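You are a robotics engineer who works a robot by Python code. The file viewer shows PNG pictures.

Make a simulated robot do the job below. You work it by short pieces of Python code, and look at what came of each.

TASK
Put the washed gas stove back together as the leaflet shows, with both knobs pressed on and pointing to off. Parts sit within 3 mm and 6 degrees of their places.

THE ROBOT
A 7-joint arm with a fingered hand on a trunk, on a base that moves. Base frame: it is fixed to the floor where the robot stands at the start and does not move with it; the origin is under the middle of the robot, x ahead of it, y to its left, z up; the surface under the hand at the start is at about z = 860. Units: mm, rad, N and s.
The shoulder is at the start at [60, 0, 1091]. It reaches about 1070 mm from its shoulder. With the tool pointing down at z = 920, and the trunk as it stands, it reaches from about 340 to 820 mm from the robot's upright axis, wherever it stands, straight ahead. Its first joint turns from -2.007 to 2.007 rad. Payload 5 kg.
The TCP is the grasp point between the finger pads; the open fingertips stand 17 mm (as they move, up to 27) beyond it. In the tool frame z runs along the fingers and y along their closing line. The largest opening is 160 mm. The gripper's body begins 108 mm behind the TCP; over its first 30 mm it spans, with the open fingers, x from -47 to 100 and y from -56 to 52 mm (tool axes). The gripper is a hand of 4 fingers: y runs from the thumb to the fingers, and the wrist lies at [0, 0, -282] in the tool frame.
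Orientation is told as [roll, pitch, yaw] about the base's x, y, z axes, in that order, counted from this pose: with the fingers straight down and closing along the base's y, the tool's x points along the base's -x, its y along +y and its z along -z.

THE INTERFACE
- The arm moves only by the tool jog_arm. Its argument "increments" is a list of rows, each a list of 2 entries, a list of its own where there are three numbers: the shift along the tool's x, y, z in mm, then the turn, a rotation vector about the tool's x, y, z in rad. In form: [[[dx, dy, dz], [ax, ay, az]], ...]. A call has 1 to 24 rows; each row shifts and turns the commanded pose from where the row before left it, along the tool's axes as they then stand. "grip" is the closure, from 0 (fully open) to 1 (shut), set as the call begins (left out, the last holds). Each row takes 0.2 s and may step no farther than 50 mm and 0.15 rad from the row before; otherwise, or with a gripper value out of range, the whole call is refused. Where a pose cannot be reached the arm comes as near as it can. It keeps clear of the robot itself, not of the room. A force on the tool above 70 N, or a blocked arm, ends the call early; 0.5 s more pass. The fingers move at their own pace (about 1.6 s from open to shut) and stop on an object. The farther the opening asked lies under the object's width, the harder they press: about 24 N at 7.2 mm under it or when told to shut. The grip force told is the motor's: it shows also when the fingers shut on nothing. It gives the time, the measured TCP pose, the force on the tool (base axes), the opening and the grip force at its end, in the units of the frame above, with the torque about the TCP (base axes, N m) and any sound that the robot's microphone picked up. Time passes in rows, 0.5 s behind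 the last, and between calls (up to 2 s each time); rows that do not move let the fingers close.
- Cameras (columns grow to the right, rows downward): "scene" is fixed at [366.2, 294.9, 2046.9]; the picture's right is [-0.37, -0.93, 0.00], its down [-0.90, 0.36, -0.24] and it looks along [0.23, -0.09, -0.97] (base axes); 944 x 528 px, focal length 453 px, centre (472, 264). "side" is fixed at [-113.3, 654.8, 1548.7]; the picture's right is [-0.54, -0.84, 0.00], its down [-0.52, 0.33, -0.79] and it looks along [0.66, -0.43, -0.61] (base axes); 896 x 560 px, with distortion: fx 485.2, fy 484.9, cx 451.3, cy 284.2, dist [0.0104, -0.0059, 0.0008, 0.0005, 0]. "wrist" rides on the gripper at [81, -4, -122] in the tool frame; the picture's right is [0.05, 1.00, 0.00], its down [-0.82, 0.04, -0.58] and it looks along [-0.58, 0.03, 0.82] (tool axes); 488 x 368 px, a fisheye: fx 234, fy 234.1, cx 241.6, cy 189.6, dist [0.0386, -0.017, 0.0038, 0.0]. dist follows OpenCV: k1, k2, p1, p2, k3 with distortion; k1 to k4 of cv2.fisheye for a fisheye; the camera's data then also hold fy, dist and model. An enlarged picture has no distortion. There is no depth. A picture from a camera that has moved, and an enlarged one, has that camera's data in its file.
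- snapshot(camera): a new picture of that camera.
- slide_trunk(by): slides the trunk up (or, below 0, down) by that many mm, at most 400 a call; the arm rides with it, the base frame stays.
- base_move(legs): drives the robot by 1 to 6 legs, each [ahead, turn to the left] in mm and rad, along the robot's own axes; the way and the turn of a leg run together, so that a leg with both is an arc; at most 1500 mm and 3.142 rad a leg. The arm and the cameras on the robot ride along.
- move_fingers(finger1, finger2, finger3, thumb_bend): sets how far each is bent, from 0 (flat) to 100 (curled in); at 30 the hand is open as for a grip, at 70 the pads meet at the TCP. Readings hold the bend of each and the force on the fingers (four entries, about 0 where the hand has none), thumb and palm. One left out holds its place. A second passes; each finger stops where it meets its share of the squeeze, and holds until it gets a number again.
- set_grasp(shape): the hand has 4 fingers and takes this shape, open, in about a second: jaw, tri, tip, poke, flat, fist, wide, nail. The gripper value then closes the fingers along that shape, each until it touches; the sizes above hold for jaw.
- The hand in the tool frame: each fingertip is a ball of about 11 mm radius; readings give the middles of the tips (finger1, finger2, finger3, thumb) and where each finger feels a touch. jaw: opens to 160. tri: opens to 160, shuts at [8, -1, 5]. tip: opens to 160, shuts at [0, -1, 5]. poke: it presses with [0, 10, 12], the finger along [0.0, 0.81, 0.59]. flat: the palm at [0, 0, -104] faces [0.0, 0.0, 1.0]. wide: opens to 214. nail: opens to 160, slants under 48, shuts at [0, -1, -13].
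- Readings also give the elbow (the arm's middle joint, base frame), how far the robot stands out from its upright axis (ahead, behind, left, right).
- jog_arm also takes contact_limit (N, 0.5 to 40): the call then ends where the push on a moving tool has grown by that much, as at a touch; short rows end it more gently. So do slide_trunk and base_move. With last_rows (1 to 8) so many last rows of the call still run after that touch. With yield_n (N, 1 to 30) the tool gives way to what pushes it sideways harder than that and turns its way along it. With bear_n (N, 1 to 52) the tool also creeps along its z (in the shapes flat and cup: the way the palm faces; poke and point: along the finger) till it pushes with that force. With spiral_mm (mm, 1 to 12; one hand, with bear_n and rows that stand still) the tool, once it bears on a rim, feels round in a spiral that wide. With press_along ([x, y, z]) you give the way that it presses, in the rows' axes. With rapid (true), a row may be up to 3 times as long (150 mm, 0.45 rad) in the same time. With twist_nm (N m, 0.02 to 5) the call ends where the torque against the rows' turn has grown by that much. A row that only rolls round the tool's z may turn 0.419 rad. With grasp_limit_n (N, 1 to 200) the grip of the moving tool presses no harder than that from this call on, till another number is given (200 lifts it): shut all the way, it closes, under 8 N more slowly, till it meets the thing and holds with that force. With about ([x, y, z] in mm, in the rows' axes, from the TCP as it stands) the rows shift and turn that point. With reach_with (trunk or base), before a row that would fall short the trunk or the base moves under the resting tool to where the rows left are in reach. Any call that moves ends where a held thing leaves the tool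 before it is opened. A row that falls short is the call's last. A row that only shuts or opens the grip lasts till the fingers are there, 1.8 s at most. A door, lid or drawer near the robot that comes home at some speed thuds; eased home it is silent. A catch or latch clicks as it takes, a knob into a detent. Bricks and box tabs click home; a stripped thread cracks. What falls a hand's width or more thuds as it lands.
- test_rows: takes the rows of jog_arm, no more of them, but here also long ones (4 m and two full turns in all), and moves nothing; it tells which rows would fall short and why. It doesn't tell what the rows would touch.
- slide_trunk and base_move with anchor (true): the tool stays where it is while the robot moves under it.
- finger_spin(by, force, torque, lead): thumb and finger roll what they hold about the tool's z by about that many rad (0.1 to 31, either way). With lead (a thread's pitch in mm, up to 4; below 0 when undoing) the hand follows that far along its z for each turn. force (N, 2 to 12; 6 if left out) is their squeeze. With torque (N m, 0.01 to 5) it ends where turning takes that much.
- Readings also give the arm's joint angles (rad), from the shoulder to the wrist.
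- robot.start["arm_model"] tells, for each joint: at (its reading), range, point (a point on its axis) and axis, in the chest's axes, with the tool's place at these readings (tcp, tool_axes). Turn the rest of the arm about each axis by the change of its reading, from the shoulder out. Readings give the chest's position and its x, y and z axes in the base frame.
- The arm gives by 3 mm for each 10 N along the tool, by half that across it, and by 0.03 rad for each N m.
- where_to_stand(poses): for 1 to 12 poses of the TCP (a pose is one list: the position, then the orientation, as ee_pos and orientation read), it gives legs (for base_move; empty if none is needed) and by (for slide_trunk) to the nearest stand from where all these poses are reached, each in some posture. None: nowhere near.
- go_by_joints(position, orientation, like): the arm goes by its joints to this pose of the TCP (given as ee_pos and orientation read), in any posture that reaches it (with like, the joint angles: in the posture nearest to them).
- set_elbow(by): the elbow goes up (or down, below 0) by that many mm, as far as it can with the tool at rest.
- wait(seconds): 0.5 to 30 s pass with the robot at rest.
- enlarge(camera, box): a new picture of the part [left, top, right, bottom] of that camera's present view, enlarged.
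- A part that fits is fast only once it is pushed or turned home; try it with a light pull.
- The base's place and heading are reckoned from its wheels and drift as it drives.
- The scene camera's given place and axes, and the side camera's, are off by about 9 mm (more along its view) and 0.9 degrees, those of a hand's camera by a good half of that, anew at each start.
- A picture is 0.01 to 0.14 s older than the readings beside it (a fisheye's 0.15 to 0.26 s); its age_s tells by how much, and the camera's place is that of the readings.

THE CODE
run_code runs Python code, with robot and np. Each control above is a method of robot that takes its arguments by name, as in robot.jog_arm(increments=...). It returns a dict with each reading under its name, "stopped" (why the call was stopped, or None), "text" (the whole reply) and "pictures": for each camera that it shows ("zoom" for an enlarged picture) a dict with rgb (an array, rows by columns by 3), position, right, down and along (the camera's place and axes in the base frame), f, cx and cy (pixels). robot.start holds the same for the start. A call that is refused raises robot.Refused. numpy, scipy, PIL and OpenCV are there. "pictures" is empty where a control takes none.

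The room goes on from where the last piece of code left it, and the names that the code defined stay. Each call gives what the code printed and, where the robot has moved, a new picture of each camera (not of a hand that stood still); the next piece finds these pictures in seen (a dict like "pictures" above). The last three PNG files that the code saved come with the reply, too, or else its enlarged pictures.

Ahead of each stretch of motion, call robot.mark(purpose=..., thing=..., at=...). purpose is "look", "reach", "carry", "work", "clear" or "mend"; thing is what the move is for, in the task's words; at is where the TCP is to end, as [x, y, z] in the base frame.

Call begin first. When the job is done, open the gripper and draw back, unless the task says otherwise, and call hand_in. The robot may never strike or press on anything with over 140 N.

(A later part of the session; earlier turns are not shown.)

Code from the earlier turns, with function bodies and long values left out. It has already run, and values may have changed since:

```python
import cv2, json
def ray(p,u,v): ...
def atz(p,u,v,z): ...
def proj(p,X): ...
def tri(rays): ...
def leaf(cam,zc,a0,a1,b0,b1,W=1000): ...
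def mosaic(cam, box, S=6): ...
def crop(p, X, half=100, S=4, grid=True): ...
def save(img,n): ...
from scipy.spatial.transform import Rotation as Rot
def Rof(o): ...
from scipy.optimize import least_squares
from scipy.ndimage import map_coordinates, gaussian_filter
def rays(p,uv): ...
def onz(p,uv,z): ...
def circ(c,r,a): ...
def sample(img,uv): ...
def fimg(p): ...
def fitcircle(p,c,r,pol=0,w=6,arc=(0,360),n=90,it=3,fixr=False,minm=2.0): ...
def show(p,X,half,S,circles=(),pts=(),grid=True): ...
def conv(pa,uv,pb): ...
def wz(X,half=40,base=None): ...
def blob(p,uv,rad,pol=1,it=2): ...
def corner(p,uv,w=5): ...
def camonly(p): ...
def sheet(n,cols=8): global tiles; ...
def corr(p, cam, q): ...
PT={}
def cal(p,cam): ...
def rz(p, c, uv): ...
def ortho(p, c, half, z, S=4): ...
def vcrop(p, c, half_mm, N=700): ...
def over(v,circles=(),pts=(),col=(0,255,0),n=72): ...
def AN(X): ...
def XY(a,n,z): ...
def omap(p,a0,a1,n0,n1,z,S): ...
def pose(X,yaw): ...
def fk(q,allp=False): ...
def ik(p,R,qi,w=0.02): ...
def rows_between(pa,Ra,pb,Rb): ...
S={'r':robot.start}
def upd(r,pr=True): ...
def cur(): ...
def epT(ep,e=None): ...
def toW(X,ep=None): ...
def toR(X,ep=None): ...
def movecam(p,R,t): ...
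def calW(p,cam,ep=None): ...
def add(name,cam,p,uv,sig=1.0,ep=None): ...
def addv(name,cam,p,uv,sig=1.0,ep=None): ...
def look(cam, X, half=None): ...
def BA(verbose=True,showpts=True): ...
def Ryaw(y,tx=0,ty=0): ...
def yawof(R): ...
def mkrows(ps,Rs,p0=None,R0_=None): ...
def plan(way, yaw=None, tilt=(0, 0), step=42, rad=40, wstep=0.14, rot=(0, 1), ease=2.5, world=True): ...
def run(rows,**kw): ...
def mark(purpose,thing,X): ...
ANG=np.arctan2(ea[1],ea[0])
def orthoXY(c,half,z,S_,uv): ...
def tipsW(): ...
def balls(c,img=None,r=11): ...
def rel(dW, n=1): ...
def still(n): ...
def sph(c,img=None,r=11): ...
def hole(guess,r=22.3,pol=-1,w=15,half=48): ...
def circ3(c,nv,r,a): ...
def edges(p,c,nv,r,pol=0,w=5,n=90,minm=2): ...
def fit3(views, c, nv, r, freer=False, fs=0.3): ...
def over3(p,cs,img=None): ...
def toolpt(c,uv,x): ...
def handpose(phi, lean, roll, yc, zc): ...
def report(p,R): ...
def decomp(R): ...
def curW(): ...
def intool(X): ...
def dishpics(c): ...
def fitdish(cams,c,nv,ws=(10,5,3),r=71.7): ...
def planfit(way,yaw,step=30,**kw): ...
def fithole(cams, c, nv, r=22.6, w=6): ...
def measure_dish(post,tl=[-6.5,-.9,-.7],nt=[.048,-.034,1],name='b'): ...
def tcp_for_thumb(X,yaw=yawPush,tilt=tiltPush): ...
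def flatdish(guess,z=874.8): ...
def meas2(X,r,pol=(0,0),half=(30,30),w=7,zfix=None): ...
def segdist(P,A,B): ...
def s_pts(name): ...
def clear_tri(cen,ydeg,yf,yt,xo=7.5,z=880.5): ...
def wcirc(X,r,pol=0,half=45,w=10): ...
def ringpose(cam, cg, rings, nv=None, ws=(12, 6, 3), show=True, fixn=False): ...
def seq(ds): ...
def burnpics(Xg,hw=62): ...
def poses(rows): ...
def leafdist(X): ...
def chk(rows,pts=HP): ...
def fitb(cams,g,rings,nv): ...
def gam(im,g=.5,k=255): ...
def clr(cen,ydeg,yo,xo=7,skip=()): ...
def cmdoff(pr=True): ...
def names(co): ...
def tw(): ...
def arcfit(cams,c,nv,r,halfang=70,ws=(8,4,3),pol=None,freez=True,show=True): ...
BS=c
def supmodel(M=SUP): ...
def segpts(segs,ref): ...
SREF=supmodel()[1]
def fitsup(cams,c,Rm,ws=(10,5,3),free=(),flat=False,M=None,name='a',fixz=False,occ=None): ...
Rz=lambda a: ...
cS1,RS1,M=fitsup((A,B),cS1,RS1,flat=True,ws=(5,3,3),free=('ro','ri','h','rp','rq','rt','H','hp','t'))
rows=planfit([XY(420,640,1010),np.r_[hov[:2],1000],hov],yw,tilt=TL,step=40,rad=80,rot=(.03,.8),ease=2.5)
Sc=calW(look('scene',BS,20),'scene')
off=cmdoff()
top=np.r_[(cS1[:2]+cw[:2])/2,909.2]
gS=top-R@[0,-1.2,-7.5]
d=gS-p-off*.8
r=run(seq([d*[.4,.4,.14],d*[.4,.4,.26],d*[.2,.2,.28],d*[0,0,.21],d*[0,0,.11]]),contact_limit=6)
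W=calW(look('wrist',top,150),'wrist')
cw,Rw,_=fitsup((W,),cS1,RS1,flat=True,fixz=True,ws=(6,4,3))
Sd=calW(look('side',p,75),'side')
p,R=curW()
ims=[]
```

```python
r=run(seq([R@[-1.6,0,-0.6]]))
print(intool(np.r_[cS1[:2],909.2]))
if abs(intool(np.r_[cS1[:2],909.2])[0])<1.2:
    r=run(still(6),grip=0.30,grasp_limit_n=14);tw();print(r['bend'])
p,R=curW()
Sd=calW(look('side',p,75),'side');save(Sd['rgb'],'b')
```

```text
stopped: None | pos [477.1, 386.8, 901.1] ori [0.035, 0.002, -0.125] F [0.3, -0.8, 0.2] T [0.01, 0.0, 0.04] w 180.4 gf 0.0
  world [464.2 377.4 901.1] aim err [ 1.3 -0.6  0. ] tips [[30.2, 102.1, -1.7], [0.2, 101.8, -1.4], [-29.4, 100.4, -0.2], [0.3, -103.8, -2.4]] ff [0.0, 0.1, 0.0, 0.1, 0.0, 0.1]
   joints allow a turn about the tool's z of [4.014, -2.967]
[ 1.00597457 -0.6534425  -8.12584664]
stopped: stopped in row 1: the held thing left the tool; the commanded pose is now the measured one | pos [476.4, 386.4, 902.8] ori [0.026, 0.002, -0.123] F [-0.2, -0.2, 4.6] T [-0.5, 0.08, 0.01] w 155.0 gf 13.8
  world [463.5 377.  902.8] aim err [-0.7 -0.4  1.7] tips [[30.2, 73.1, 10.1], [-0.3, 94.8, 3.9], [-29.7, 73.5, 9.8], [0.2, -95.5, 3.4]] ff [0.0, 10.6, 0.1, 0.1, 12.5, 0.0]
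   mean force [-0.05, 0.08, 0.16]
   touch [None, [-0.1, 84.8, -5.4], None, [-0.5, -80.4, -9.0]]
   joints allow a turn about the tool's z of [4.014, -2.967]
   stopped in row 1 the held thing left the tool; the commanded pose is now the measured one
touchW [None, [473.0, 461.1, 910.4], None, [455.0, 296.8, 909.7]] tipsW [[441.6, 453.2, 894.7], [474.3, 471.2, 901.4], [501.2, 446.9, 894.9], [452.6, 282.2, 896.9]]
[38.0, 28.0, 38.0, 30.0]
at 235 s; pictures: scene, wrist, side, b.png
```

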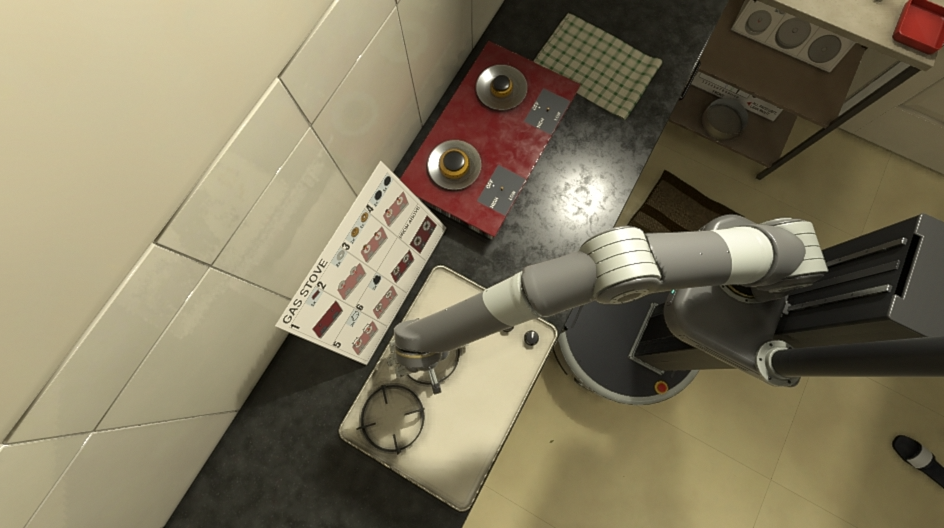

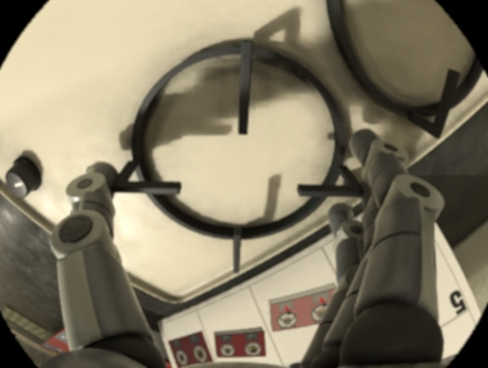

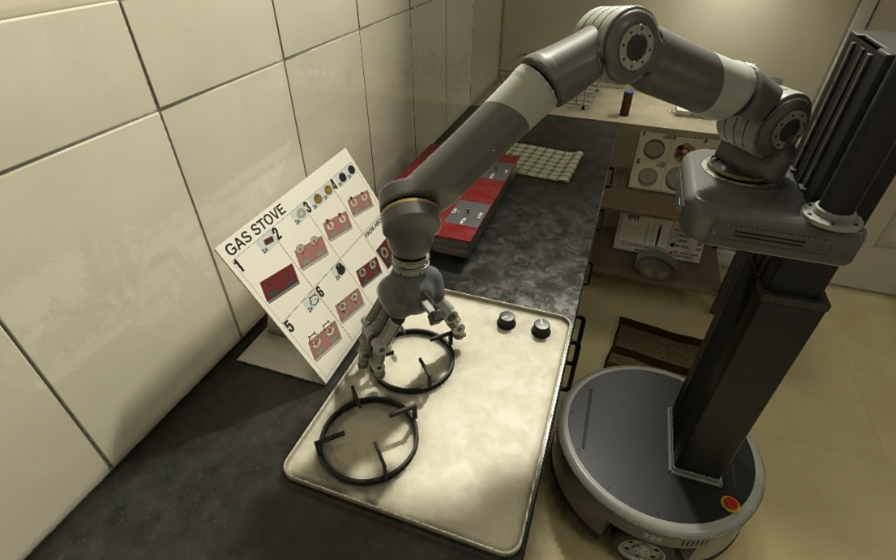

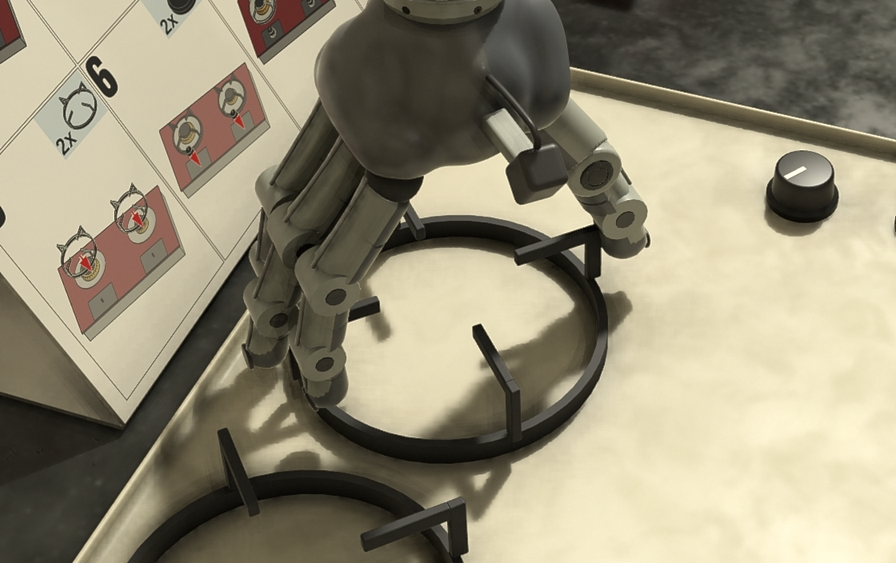

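```python
postR=np.array(PT['postR'])
mark('carry','pan support',np.r_[postR[:2],968])
r=run(seq([[0,0,2],[0,0,4],[0,0,5],[0,0,4],[0,0,2]]));tw()
p,R=curW()
Sd=calW(look('side',p-[0,0,15],65),'side');Sc=calW(look('scene',p-[0,0,15],42),'scene')
c,Rm,_=fitsup((Sd,Sc),cS1+[0,0,15],RS1,ws=(12,8,5,3,3));print(intool(c),(R.T@Rm).round(3))
```

```text
stopped: None | pos [476.1, 388.9, 920.1] ori [0.032, 0.003, -0.124] F [0.6, 1.5, -0.2] T [-0.15, 0.06, 0.0] w 149.4 gf 4.3
  world [463.1 379.5 920.1] aim err [-0.3  2.5  0.3] tips [[30.0, 72.9, 7.9], [-0.2, 90.4, 4.7], [-30.6, 72.5, 7.9], [0.5, -93.8, 3.5]] ff [0.0, 7.9, 0.0, 0.0, 6.1, 0.1]
   touch [None, [0.5, 82.5, -0.9], None, [-0.1, -84.0, 7.5]]
   joints allow a turn about the tool's z of [4.189, -2.967]
touchW [None, [471.9, 461.4, 923.6], None, [453.8, 296.3, 909.9]] tipsW [[441.5, 455.5, 914.6], [473.5, 469.4, 918.3], [501.7, 448.3, 914.4], [452.1, 286.5, 913.6]]
sup [458.8 379.5 883.1] AN [ -7.3 595.3] ang 133.02 n [-0.063 -0.015  0.998] e 0.41 [223, 216] {}
[ 4.24262236 -1.68173988 36.96129145] [[-0.029  0.998  0.064]
 [ 1.     0.028  0.01 ]
 [ 0.008  0.064 -0.998]]
at 236 s; pictures: scene, wrist, side, a0.png, a1.png
```

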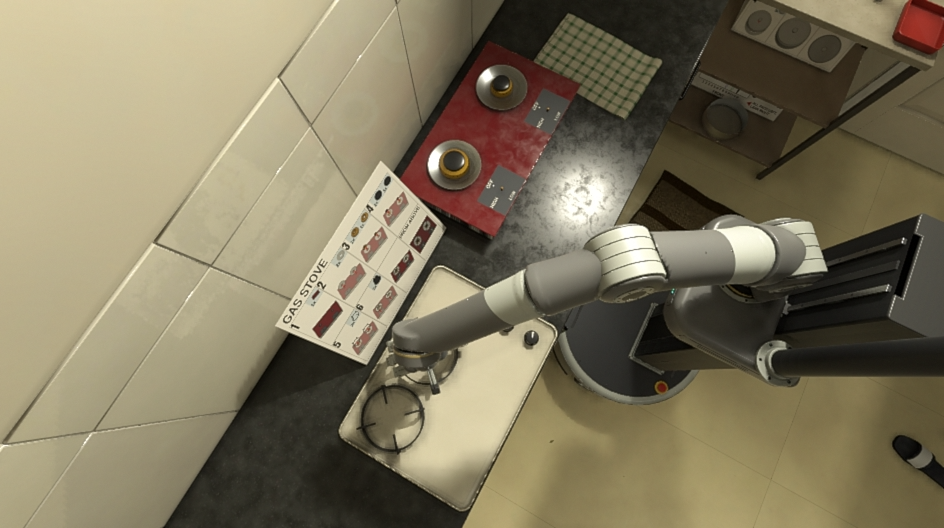

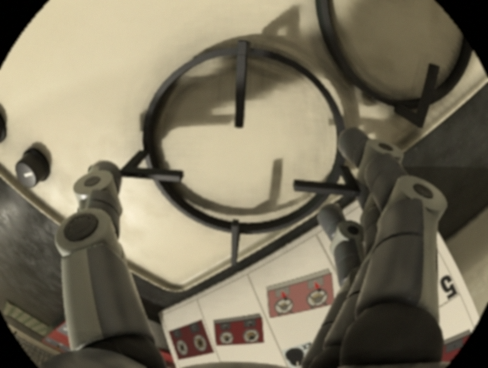

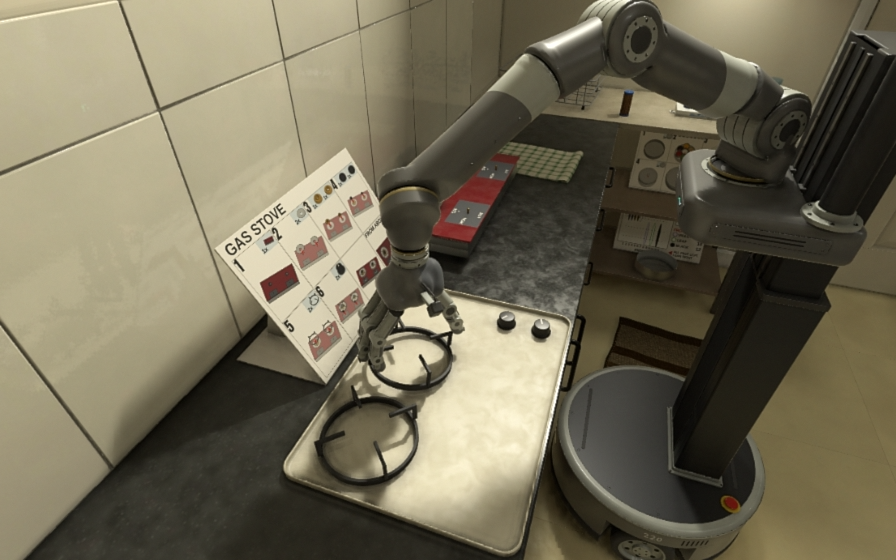

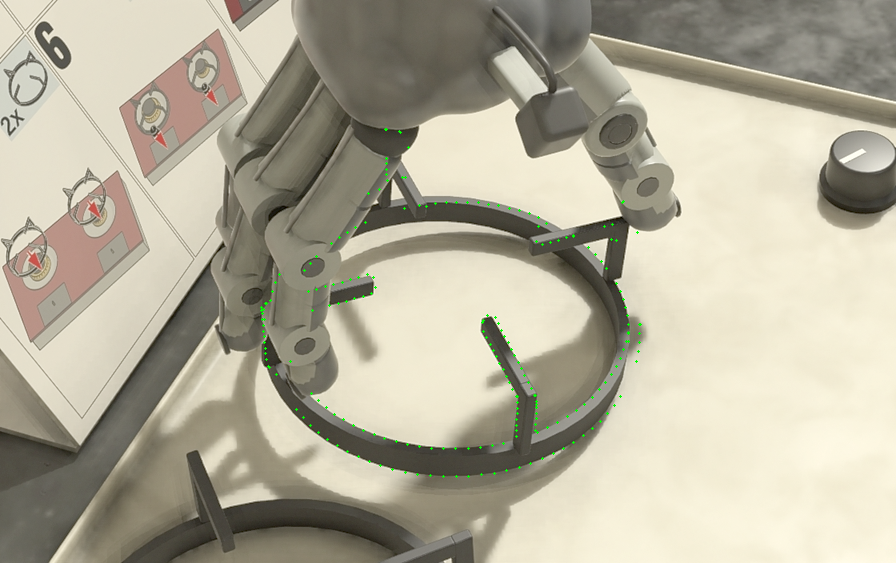

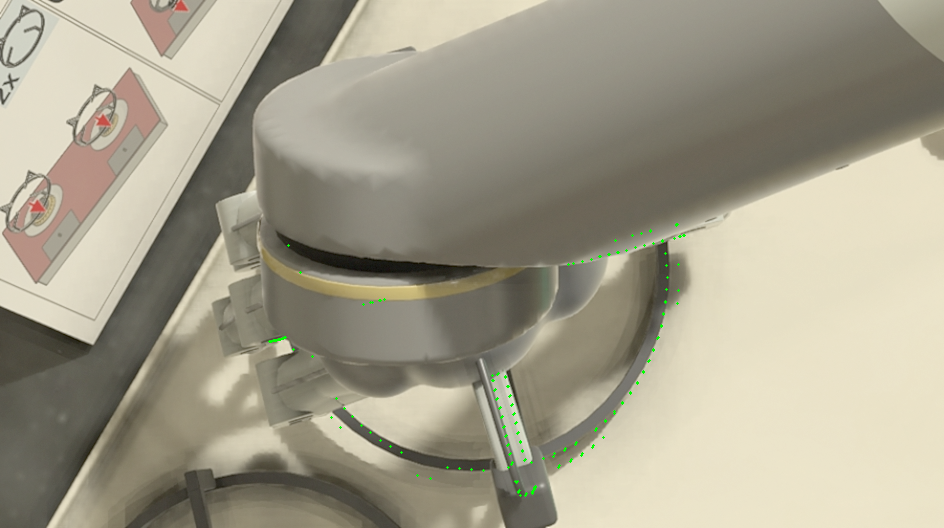

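```python
p,R=curW()
mark('mend','pan support',p-[0,0,13])
r=run(seq([[0,-.5,-2],[0,-1,-4],[0,-.5,-4],[0,0,-2.5],[0,0,-1.2]]));tw()
r=run(seq([[0,0,0],[0,0,1],[0,0,5],[0,0,10],[0,0,9],[0,0,5]]),grip=0.15);tw()
r=robot.set_grasp(shape='tip');S['r']=r;print(r['fingertips'],r['bend'],r['gripper_width'])
p,R=curW()
Sd=calW(look('side',cS1+[0,0,20],65),'side');Sc=calW(look('scene',cS1+[0,0,20],42),'scene')
W=calW(look('wrist',cS1+[0,0,30],130),'wrist')
c,Rm,_=fitsup((Sd,Sc,W),cS1,RS1,flat=True,fixz=True,ws=(8,5,3,3));print(c-cS1)
```

```text
stopped: None | pos [476.3, 386.2, 907.5] ori [0.026, 0.001, -0.124] F [-0.1, 2.7, 2.9] T [-0.3, 0.04, -0.02] w 150.2 gf 3.9
  world [463.4 376.8 907.5] aim err [ 0.2 -0.7  1.1] tips [[29.5, 77.5, 6.9], [-0.5, 92.8, 4.0], [-30.2, 78.2, 7.2], [-0.6, -96.0, 2.6]] ff [0.0, 6.7, 0.0, 0.0, 4.8, 0.0]
   touch [None, [0.0, 83.9, -6.1], None, [-0.2, -81.6, -5.1]]
   joints allow a turn about the tool's z of [4.014, -2.967]
touchW [None, [472.8, 460.0, 915.8], None, [454.4, 295.6, 910.5]] tipsW [[442.8, 457.3, 902.6], [474.3, 469.0, 905.9], [502.2, 451.3, 902.3], [453.2, 281.4, 902.4]]
stopped: None | pos [478.0, 384.4, 936.3] ori [0.037, 0.005, -0.123] F [0.9, -0.1, -0.2] T [-0.02, 0.0, 0.0] w 181.3 gf 0.1
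  world [465.1 375.  936.3] aim err [ 1.7 -1.8 -1.2] tips [[30.4, 101.1, -0.5], [0.4, 102.1, -0.2], [-30.0, 100.8, 0.5], [0.2, -104.1, -2.2]] ff [0.0, 0.0, 0.1, 0.0, 0.1, 0.0]
   joints allow a turn about the tool's z of [4.189, -2.967]
touchW [] tipsW [[446.1, 478.8, 940.7], [476.1, 476.4, 940.3], [506.1, 471.8, 939.4], [453.3, 271.6, 934.6]]
[[30.1, 125.3, -15.0], [-0.3, 91.9, 6.1], [-30.7, 123.6, -14.1], [0.2, -93.4, 4.4]] [1.0, 30.0, 1.0, 26.0] 160.0
sup [463.7 376.3 864.1] AN [ -1.7 597.2] ang 134.75 n [0. 0. 1.] e 0.43 [322, 212, 422] {}
[ 0.61563674 -0.25503413  0.        ]
at 242 s; pictures: scene, wrist, side, a0.png, a1.png, a2.png
```

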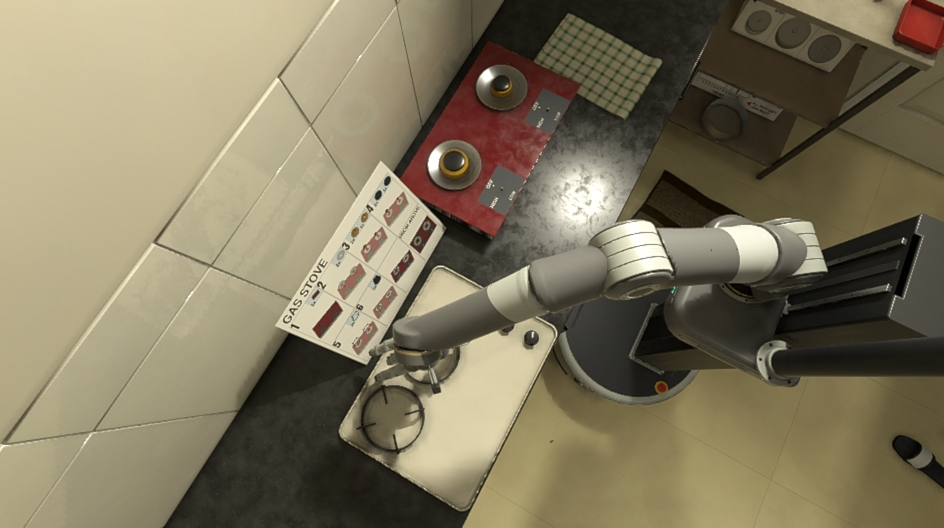

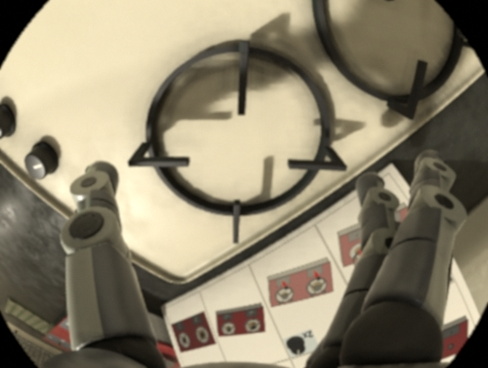

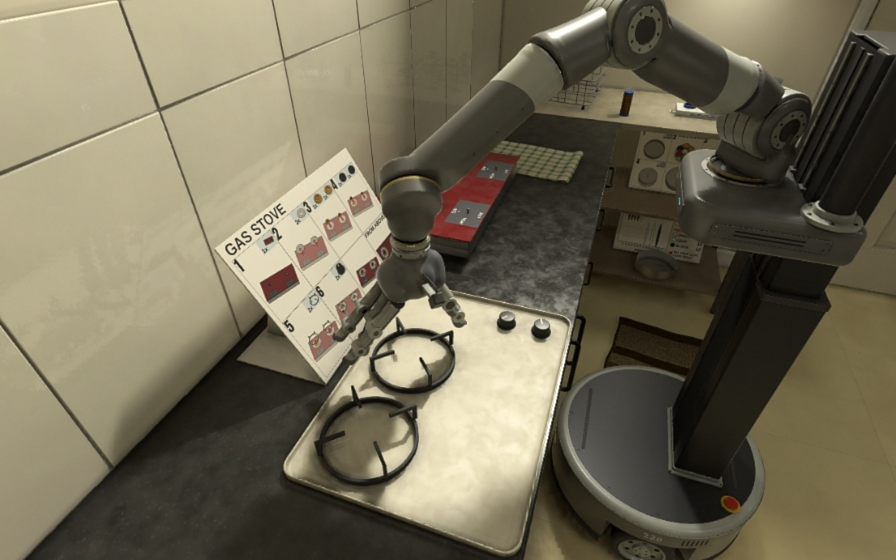

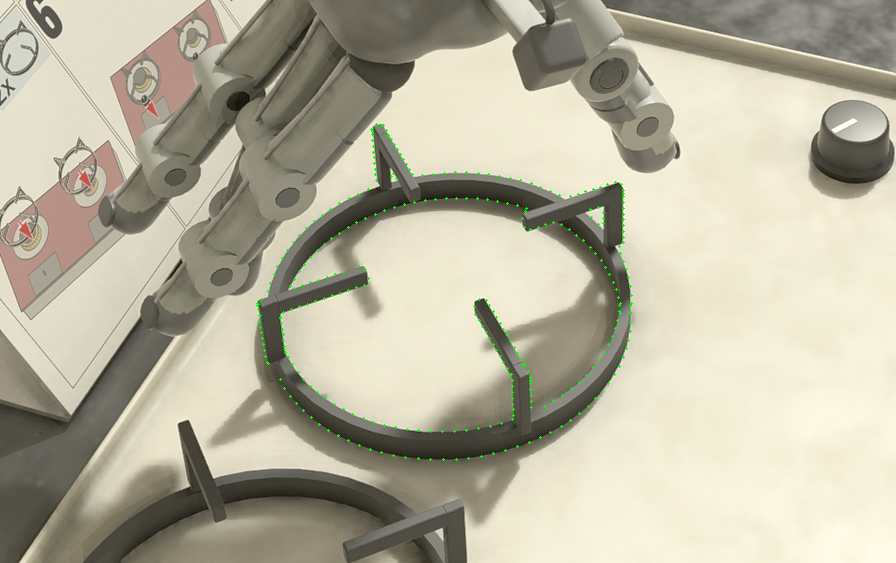

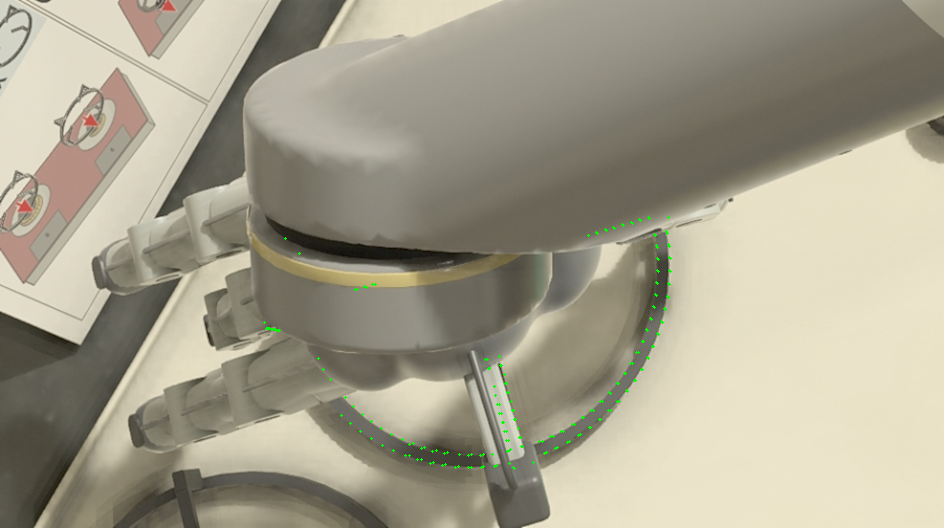

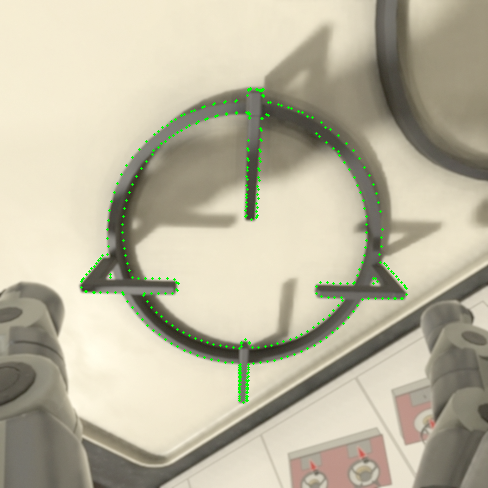

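```python
cS1b=(cS1+c)/2;u=Rm[:,0]
yw=np.radians(134.75)+ANG-np.pi/2; TL=(-0.112,0); Rg=Ryaw(yw,*TL)
def supgrasp(cen,u,Rg): return np.r_[(cen-28.3*u)[:2],905.3]-Rg@[0,32.5,5.7]
gS=supgrasp(cS1b,u,Rg);print(gS,AN(gS))
p,R=curW()
mark('reach','pan support',gS)
rows=plan([np.r_[gS[:2],p[2]+2],gS],yw,tilt=TL,step=12,rad=22,rot=(.2,.85),ease=2)
print(len(rows))
r=run(rows,grip=0.61);tw()
def prongview(cen,Rm,name='a'):
    p,R=curW();u=Rm[:,0];X=cen-60*u+[0,0,40]
    Sd=calW(look('side',X,32),'side');Wz=calW(look('wrist',X,75),'wrist');faces,segs=supmodel();out=[]
    for P in (Sd,Wz):
        im=gam(P['rgb'],.6)
        for sg in segs[192+48:192+72]:
            q=proj(P,sg@Rm.T+cen);cv2.line(im,tuple(np.round(q[0]).astype(int)),tuple(np.round(q[1]).astype(int)),(0,255,0),1)
        out.append(im)
    save(out[0],name+'0');save(out[1],name+'1')
    print('tip face',intool(cen-36.3*u+[0,0,42]).round(1),'post face',intool(cen-82.9*u+[0,0,36]).round(1))
    return Sd,Wz
Sd,Wz=prongview(cS1b,Rm)
```

```text
[456.60040496 315.582593   907.33189221] [ 41.08529619 553.5235327 ]
9
stopped: None | pos [468.2, 325.4, 906.6] ori [0.11, -0.003, -0.124] F [-0.1, 0.2, 0.8] T [-0.01, 0.0, 0.0] w 64.0 gf 0.1
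  world [456.  315.9 906.6] aim err [-0.6  0.3 -0.7] tips [[29.5, 121.0, -11.9], [-0.2, 41.5, 5.3], [-29.2, 121.3, -10.8], [0.9, -46.0, 3.8]] ff [0.0, 0.0, 0.0, 0.0, 0.1, 0.1]
   joints allow a turn about the tool's z of [4.189, -3.316]
touchW [] tipsW [[439.9, 437.4, 931.6], [460.9, 357.4, 905.9], [498.3, 431.2, 930.7], [450.0, 271.0, 897.8]]
tip face [-0.6 24.5  3.2] post face [ -0.7 -22.5   4. ]
at 244 s; pictures: scene, wrist, side, a0.png, a1.png
```

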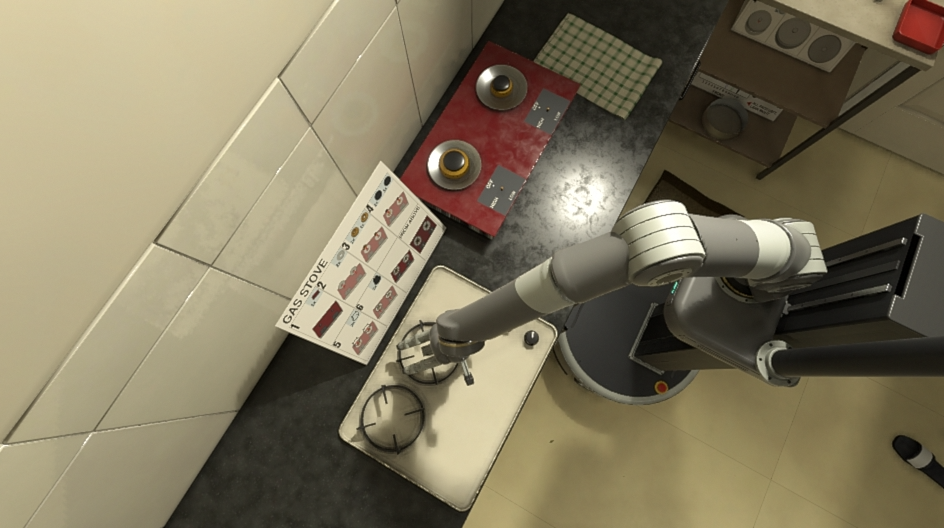

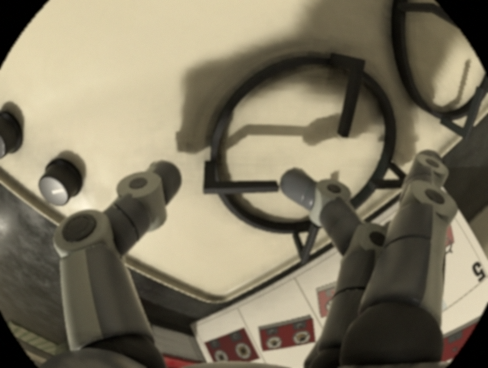

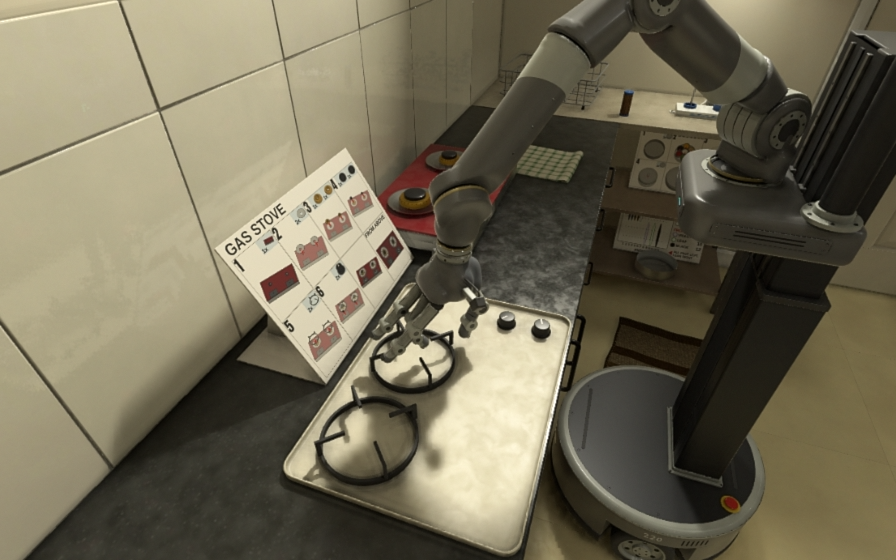

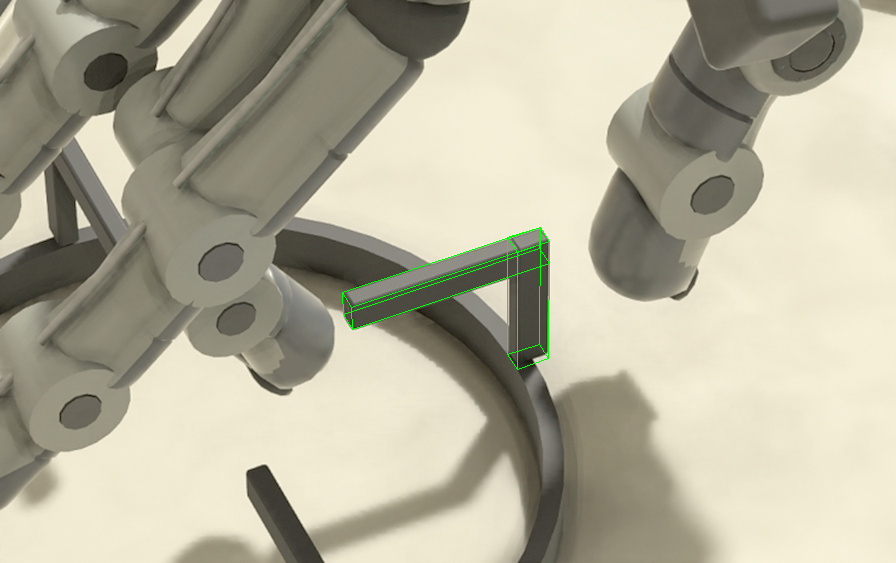

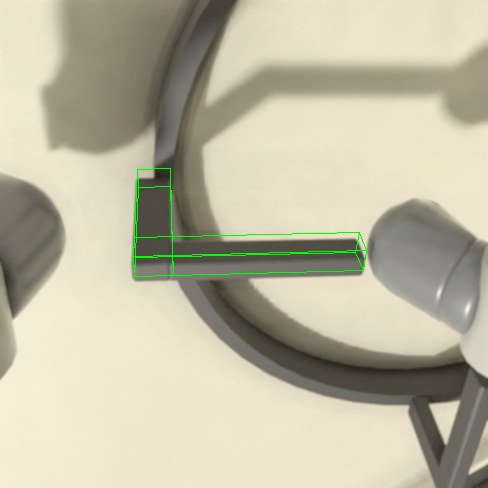

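```python
def ballfit(P,uv0,r0,a0,a1,pol=0,w=8):
    img=fimg(P);c=np.array(uv0,float);r=r0
    for it in range(3):
        a=np.radians(np.linspace(a0,a1,50));d=np.stack([np.cos(a),np.sin(a)],1);s=np.arange(-w,w+.01,.25)
        v=sample(img,c+(r+s)[None,:,None]*d[:,None]);g=np.linalg.norm(np.gradient(gaussian_filter(v,(0,2,0)),axis=1),axis=2)
        e=c+(r+s[g.argmax(1)])[:,None]*d
        q=least_squares(lambda q:np.linalg.norm(e-q[:2],axis=1)-q[2],np.r_[c,r],loss='cauchy',f_scale=.7).x;c,r=q[:2],q[2];w=4
    return c,r
c_w,r_w=ballfit(Wz,(412,243),44,140,280);c_s,r_s=ballfit(Sd,(293,347),40,-30,80)
Xf,e=tri([ray(Wz,*c_w),ray(Sd,*c_s)]);print(c_w,r_w,c_s,r_s,Xf.round(1),e,intool(Xf).round(1),r_w*np.linalg.norm(Xf-Wz['position'])/Wz['f'],r_s*np.linalg.norm(Xf-Sd['position'])/Sd['f'])
p,R=curW();Wt=calW(look('wrist',p+R@[0,-40,4],45),'wrist')
q=proj(Wt,p+R@[0,-46,4]);c_w2,r_w2=ballfit(Wt,q,10.5*Wt['f']/155,-90,40,w=25);c_s2,r_s2=ballfit(Sd,(641,250),50,70,200)
Xt,e=tri([ray(Wt,*c_w2),ray(Sd,*c_s2)]);print(Xt.round(1),e,intool(Xt).round(1),r_w2*np.linalg.norm(Xt-Wt['position'])/Wt['f'],r_s2*np.linalg.norm(Xt-Sd['position'])/Sd['f'])
im=gam(Sd['rgb'],.6)
for c_,rr in ((c_s,r_s),(c_s2,r_s2)):cv2.circle(im,(int(c_[0]),int(c_[1])),int(rr),(255,0,255),1)
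save(im,'a')
i1=gam(Wz['rgb'],.6);cv2.circle(i1,(int(c_w[0]),int(c_w[1])),int(r_w),(255,0,255),1);i2=gam(Wt['rgb'],.6);cv2.circle(i2,(int(c_w2[0]),int(c_w2[1])),int(r_w2),(255,0,255),1);save(np.hstack([i2,i1]),'b')
```

```text
[416.23528859 250.00145038] 49.05785656441338 [283.00544584 335.5425115 ] 51.77360095549765 [463.8 353.7 902.2] [0.09733092928521699, 0.0973309292850827] [-3.5 37.7  8.6] 10.942625752510482 11.093709945160182
[458.5 264.  887.7] [0.38865911044609497, 0.3886591104460251] [ -8.3 -53.   13.2] 14.491486218123422 12.700039836781565
at 244 s; pictures: a.png, b.png
```

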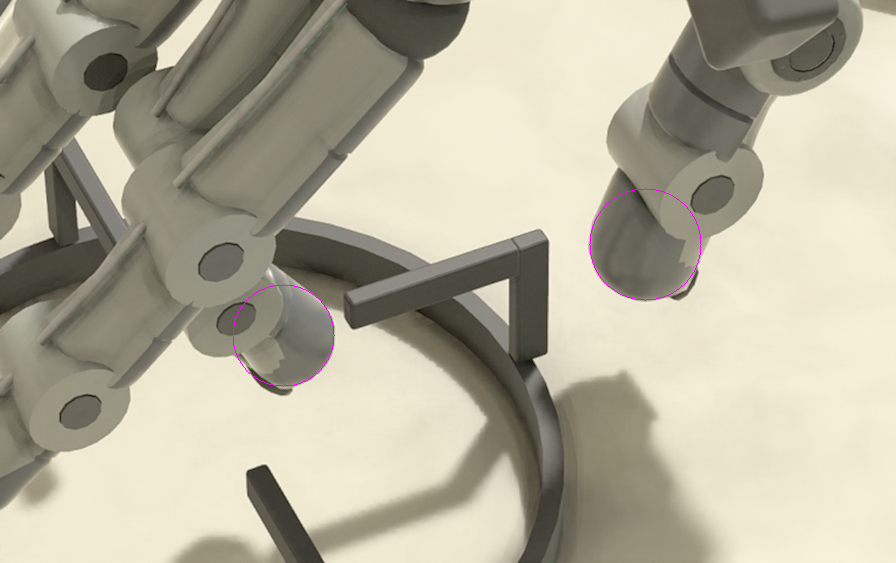

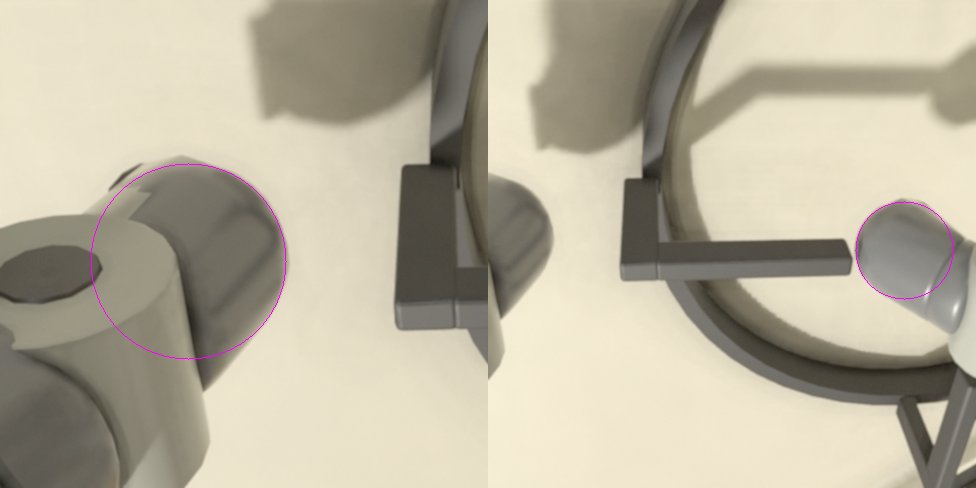

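```python
r=run(still(7),grip=0.85,grasp_limit_n=24);tw();print(r['bend'])
Sd,Wz=prongview(cS1b,Rm)
```

```text
stopped: None | pos [467.5, 325.9, 906.2] ori [0.108, -0.003, -0.122] F [1.6, 0.7, -0.9] T [-0.04, 0.01, -0.02] w 41.9 gf 23.9
  world [455.3 316.4 906.2] aim err [-0.7  0.5 -0.4] tips [[30.2, 99.0, 4.0], [0.7, 30.7, 5.3], [-30.6, 104.2, 1.2], [0.0, -32.2, 4.0]] ff [0.0, 23.4, 0.0, 0.0, 22.2, 0.0]
   mean force [0.39, 0.88, 0.08]
   touch [None, [0.5, 23.9, 5.1], None, [0.5, -22.2, 5.1]]
   joints allow a turn about the tool's z of [4.189, -3.316]
touchW [None, [457.5, 340.6, 903.7], None, [452.4, 295.0, 898.7]] tipsW [[436.1, 418.0, 912.8], [458.0, 347.4, 904.2], [497.1, 416.1, 916.3], [451.8, 285.0, 898.8]]
[23.0, 60.0, 18.0, 60.0]
tip face [-1.4 24.1  2.7] post face [ -1.4 -22.8   3.6]
at 247 s; pictures: scene, wrist, side, a0.png, a1.png
```

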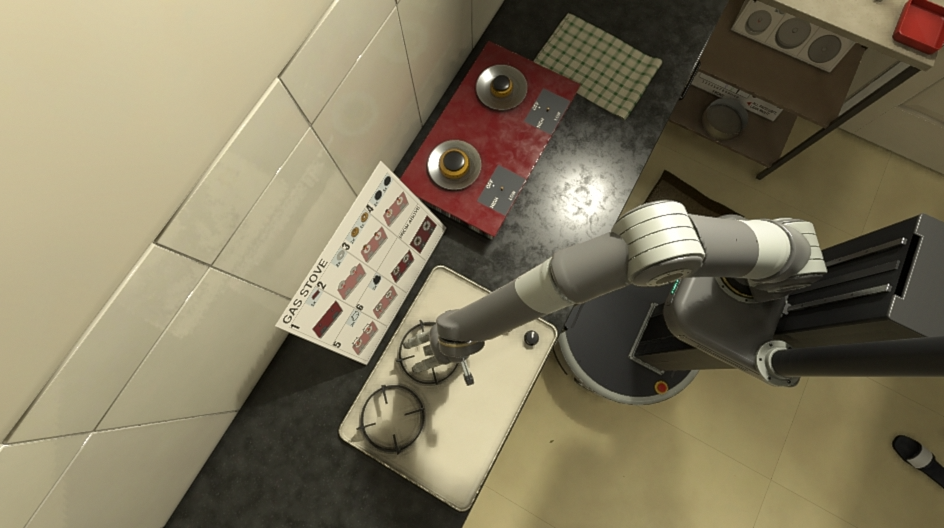

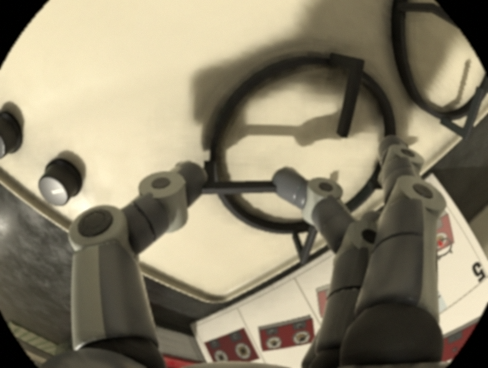

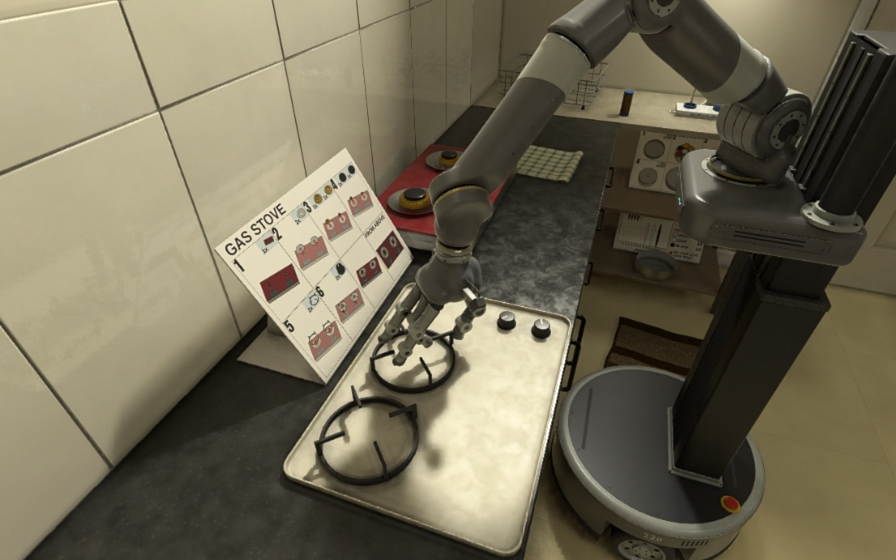

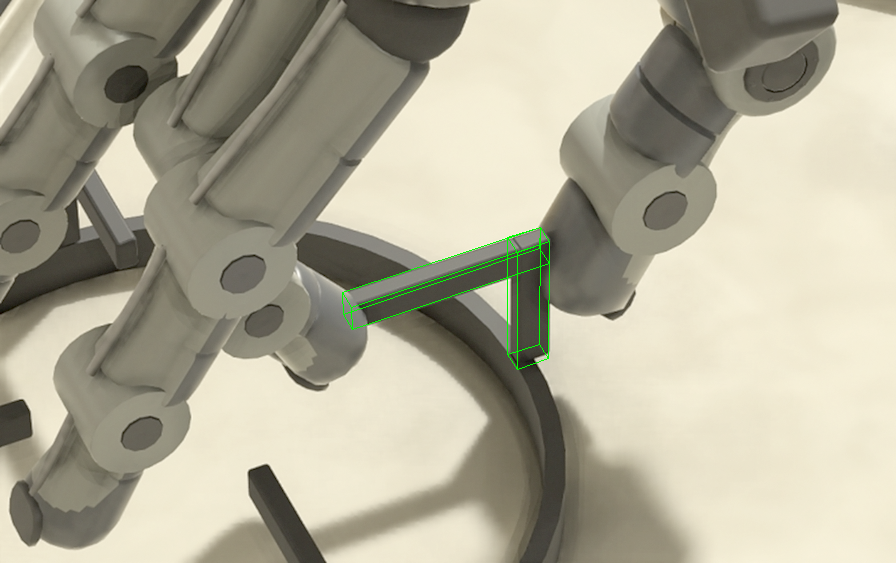

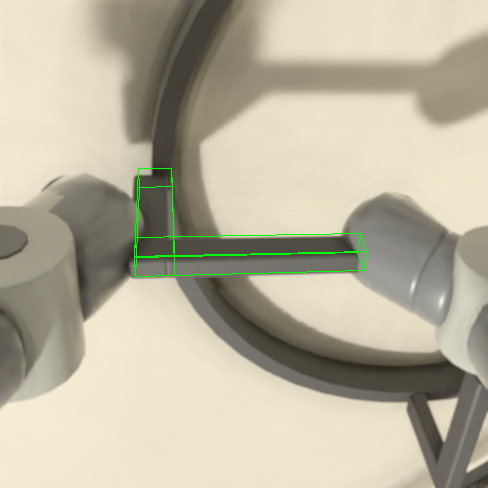

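```python
p,R=curW();tS=R.T@(cS1b-p);RtS=R.T@Rm
mark('carry','pan support',np.r_[postR[:2],970]-58*u)
r=run(seq([[0,0,1.5],[0,0,3.5],[0,0,5],[0,0,4],[0,0,2]]));tw()
def suppics(cen,hs=65,hc_=42,hw=110):
    return calW(look('side',cen+[0,0,20],hs),'side'),calW(look('scene',cen+[0,0,20],hc_),'scene'),calW(look('wrist',cen+[0,0,20],hw),'wrist')
p,R=curW();cg=p+R@tS
Sd,Sc,W=suppics(cg)
c,Rh,_=fitsup((Sd,Sc,W),cg,R@RtS,ws=(14,10,6,4,3));print(tS.round(1),intool(c).round(1),Rot.from_matrix(R.T@Rh@RtS.T).as_rotvec().round(3))
```

```text
stopped: None | pos [468.1, 325.1, 923.6] ori [0.104, -0.003, -0.122] F [-0.1, -0.4, -2.2] T [-0.17, 0.01, -0.03] w 41.5 gf 24.7
  world [455.9 315.6 923.6] aim err [ 0.6 -0.8  1.4] tips [[30.2, 99.0, 4.0], [0.7, 30.7, 5.3], [-30.6, 104.2, 1.2], [0.0, -32.2, 4.0]] ff [0.0, 22.8, 0.0, 0.0, 22.8, 0.0]
   touch [None, [0.1, 23.7, 5.1], None, [-0.6, -23.5, 4.9]]
   joints allow a turn about the tool's z of [4.363, -3.316]
touchW [None, [458.4, 339.6, 921.0], None, [454.0, 292.8, 916.3]] tipsW [[436.7, 417.2, 929.8], [458.6, 346.6, 921.5], [497.7, 415.3, 933.3], [452.4, 284.2, 916.3]]
sup [462.3 374.1 877.5] AN [ -0.9 594.7] ang 134.78 n [0.006 0.032 0.999] e 0.4 [296, 363, 276] {}
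[-1.3 55.7 48.4] [ 0.2 53.8 52. ] [ 0.029  0.002 -0.   ]
at 248 s; pictures: scene, wrist, side, a0.png, a1.png, a2.png
```

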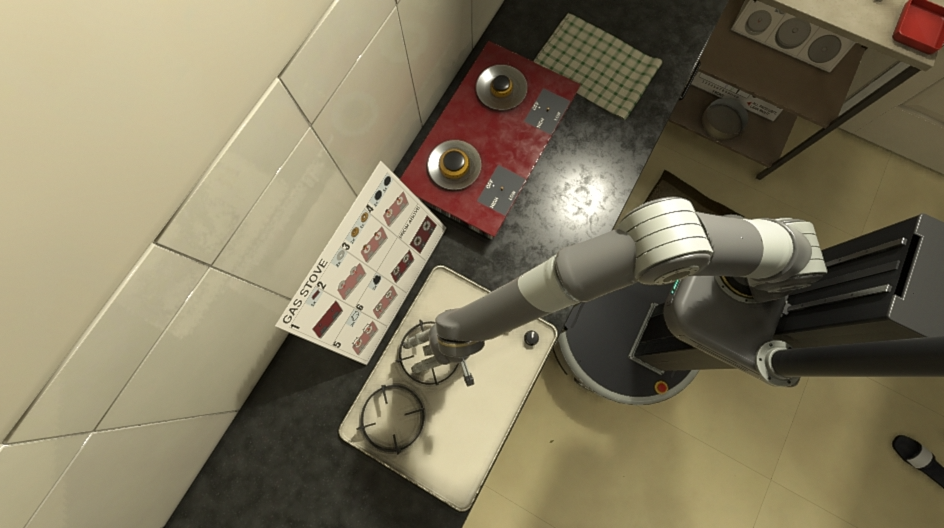

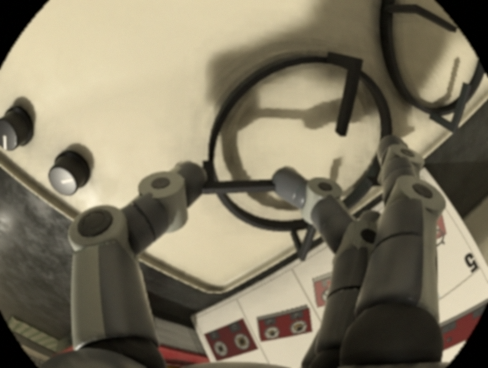

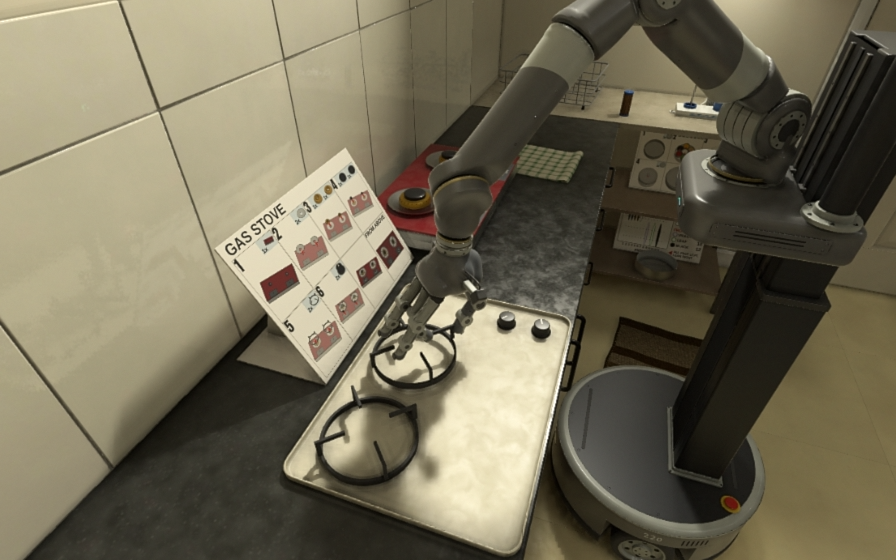

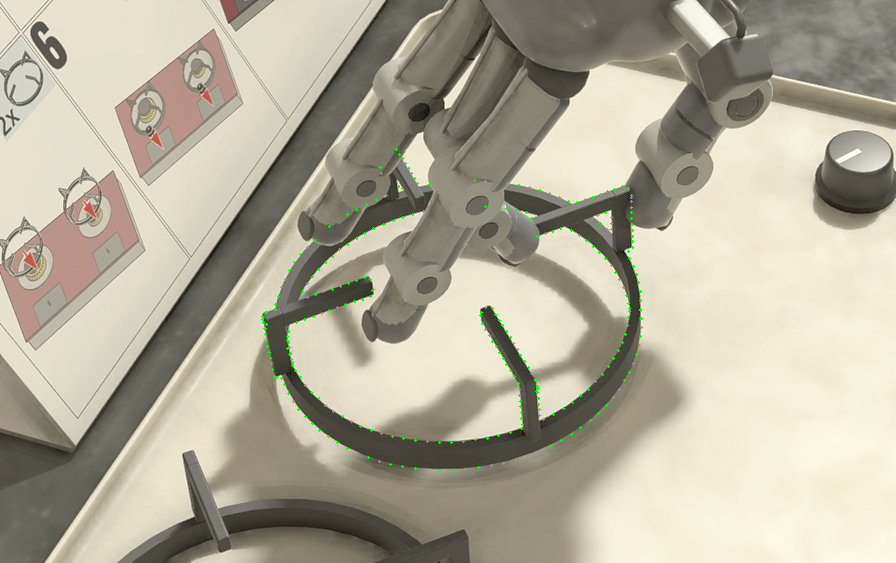

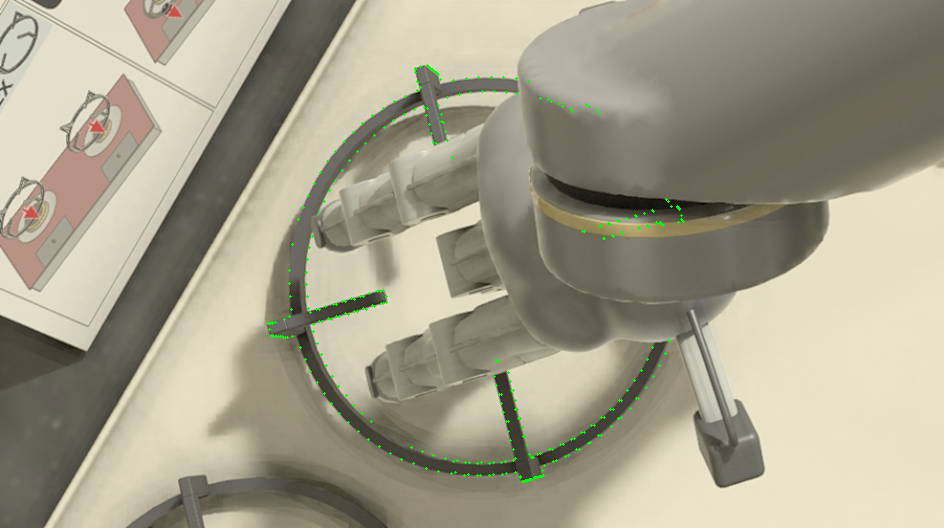

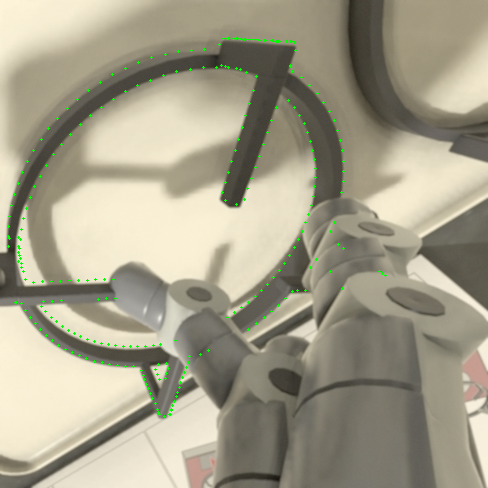

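```python
tS=intool(c);RtS=R.T@Rh
Xq=c+Rh@[0,60,42]
Wa=calW(look('wrist',Xq,35),'wrist')
r=robot.wait(seconds=1.5);upd(r)
Wb=calW(look('wrist',Xq,35),'wrist')
ga,gb=[cv2.cvtColor(w_['rgb'],cv2.COLOR_RGB2GRAY).astype(np.float32) for w_ in (Wa,Wb)]
print(cv2.phaseCorrelate(ga,gb),Wa['f']/np.linalg.norm(Xq-Wa['position']),Wa['cx'],Wb['cx'],Wa['cy'],Wb['cy'])
save(np.hstack([Wa['rgb'],Wb['rgb'],np.dstack([ga,gb,gb]).astype(np.uint8)]),'a');print(r.get('touch'),r['finger forces'])
```

```text
stopped: None | pos [468.1, 325.2, 923.5] ori [0.104, -0.003, -0.122] F [0.0, 0.9, -2.5] T [-0.19, 0.0, -0.01] w 41.5 gf 24.1
((-0.8705510537686791, 0.3920143906316014), 0.8393495068359375) 7.515803508356216 -354.0 -354.0 777.7 777.7
[None, [0.0, 24.5, 4.8], None, [-0.2, -23.6, 4.0]] [0.0, 22.9, 0.0, 0.0, 22.8, 0.0]
at 249 s; pictures: scene, wrist, side, a.png
```

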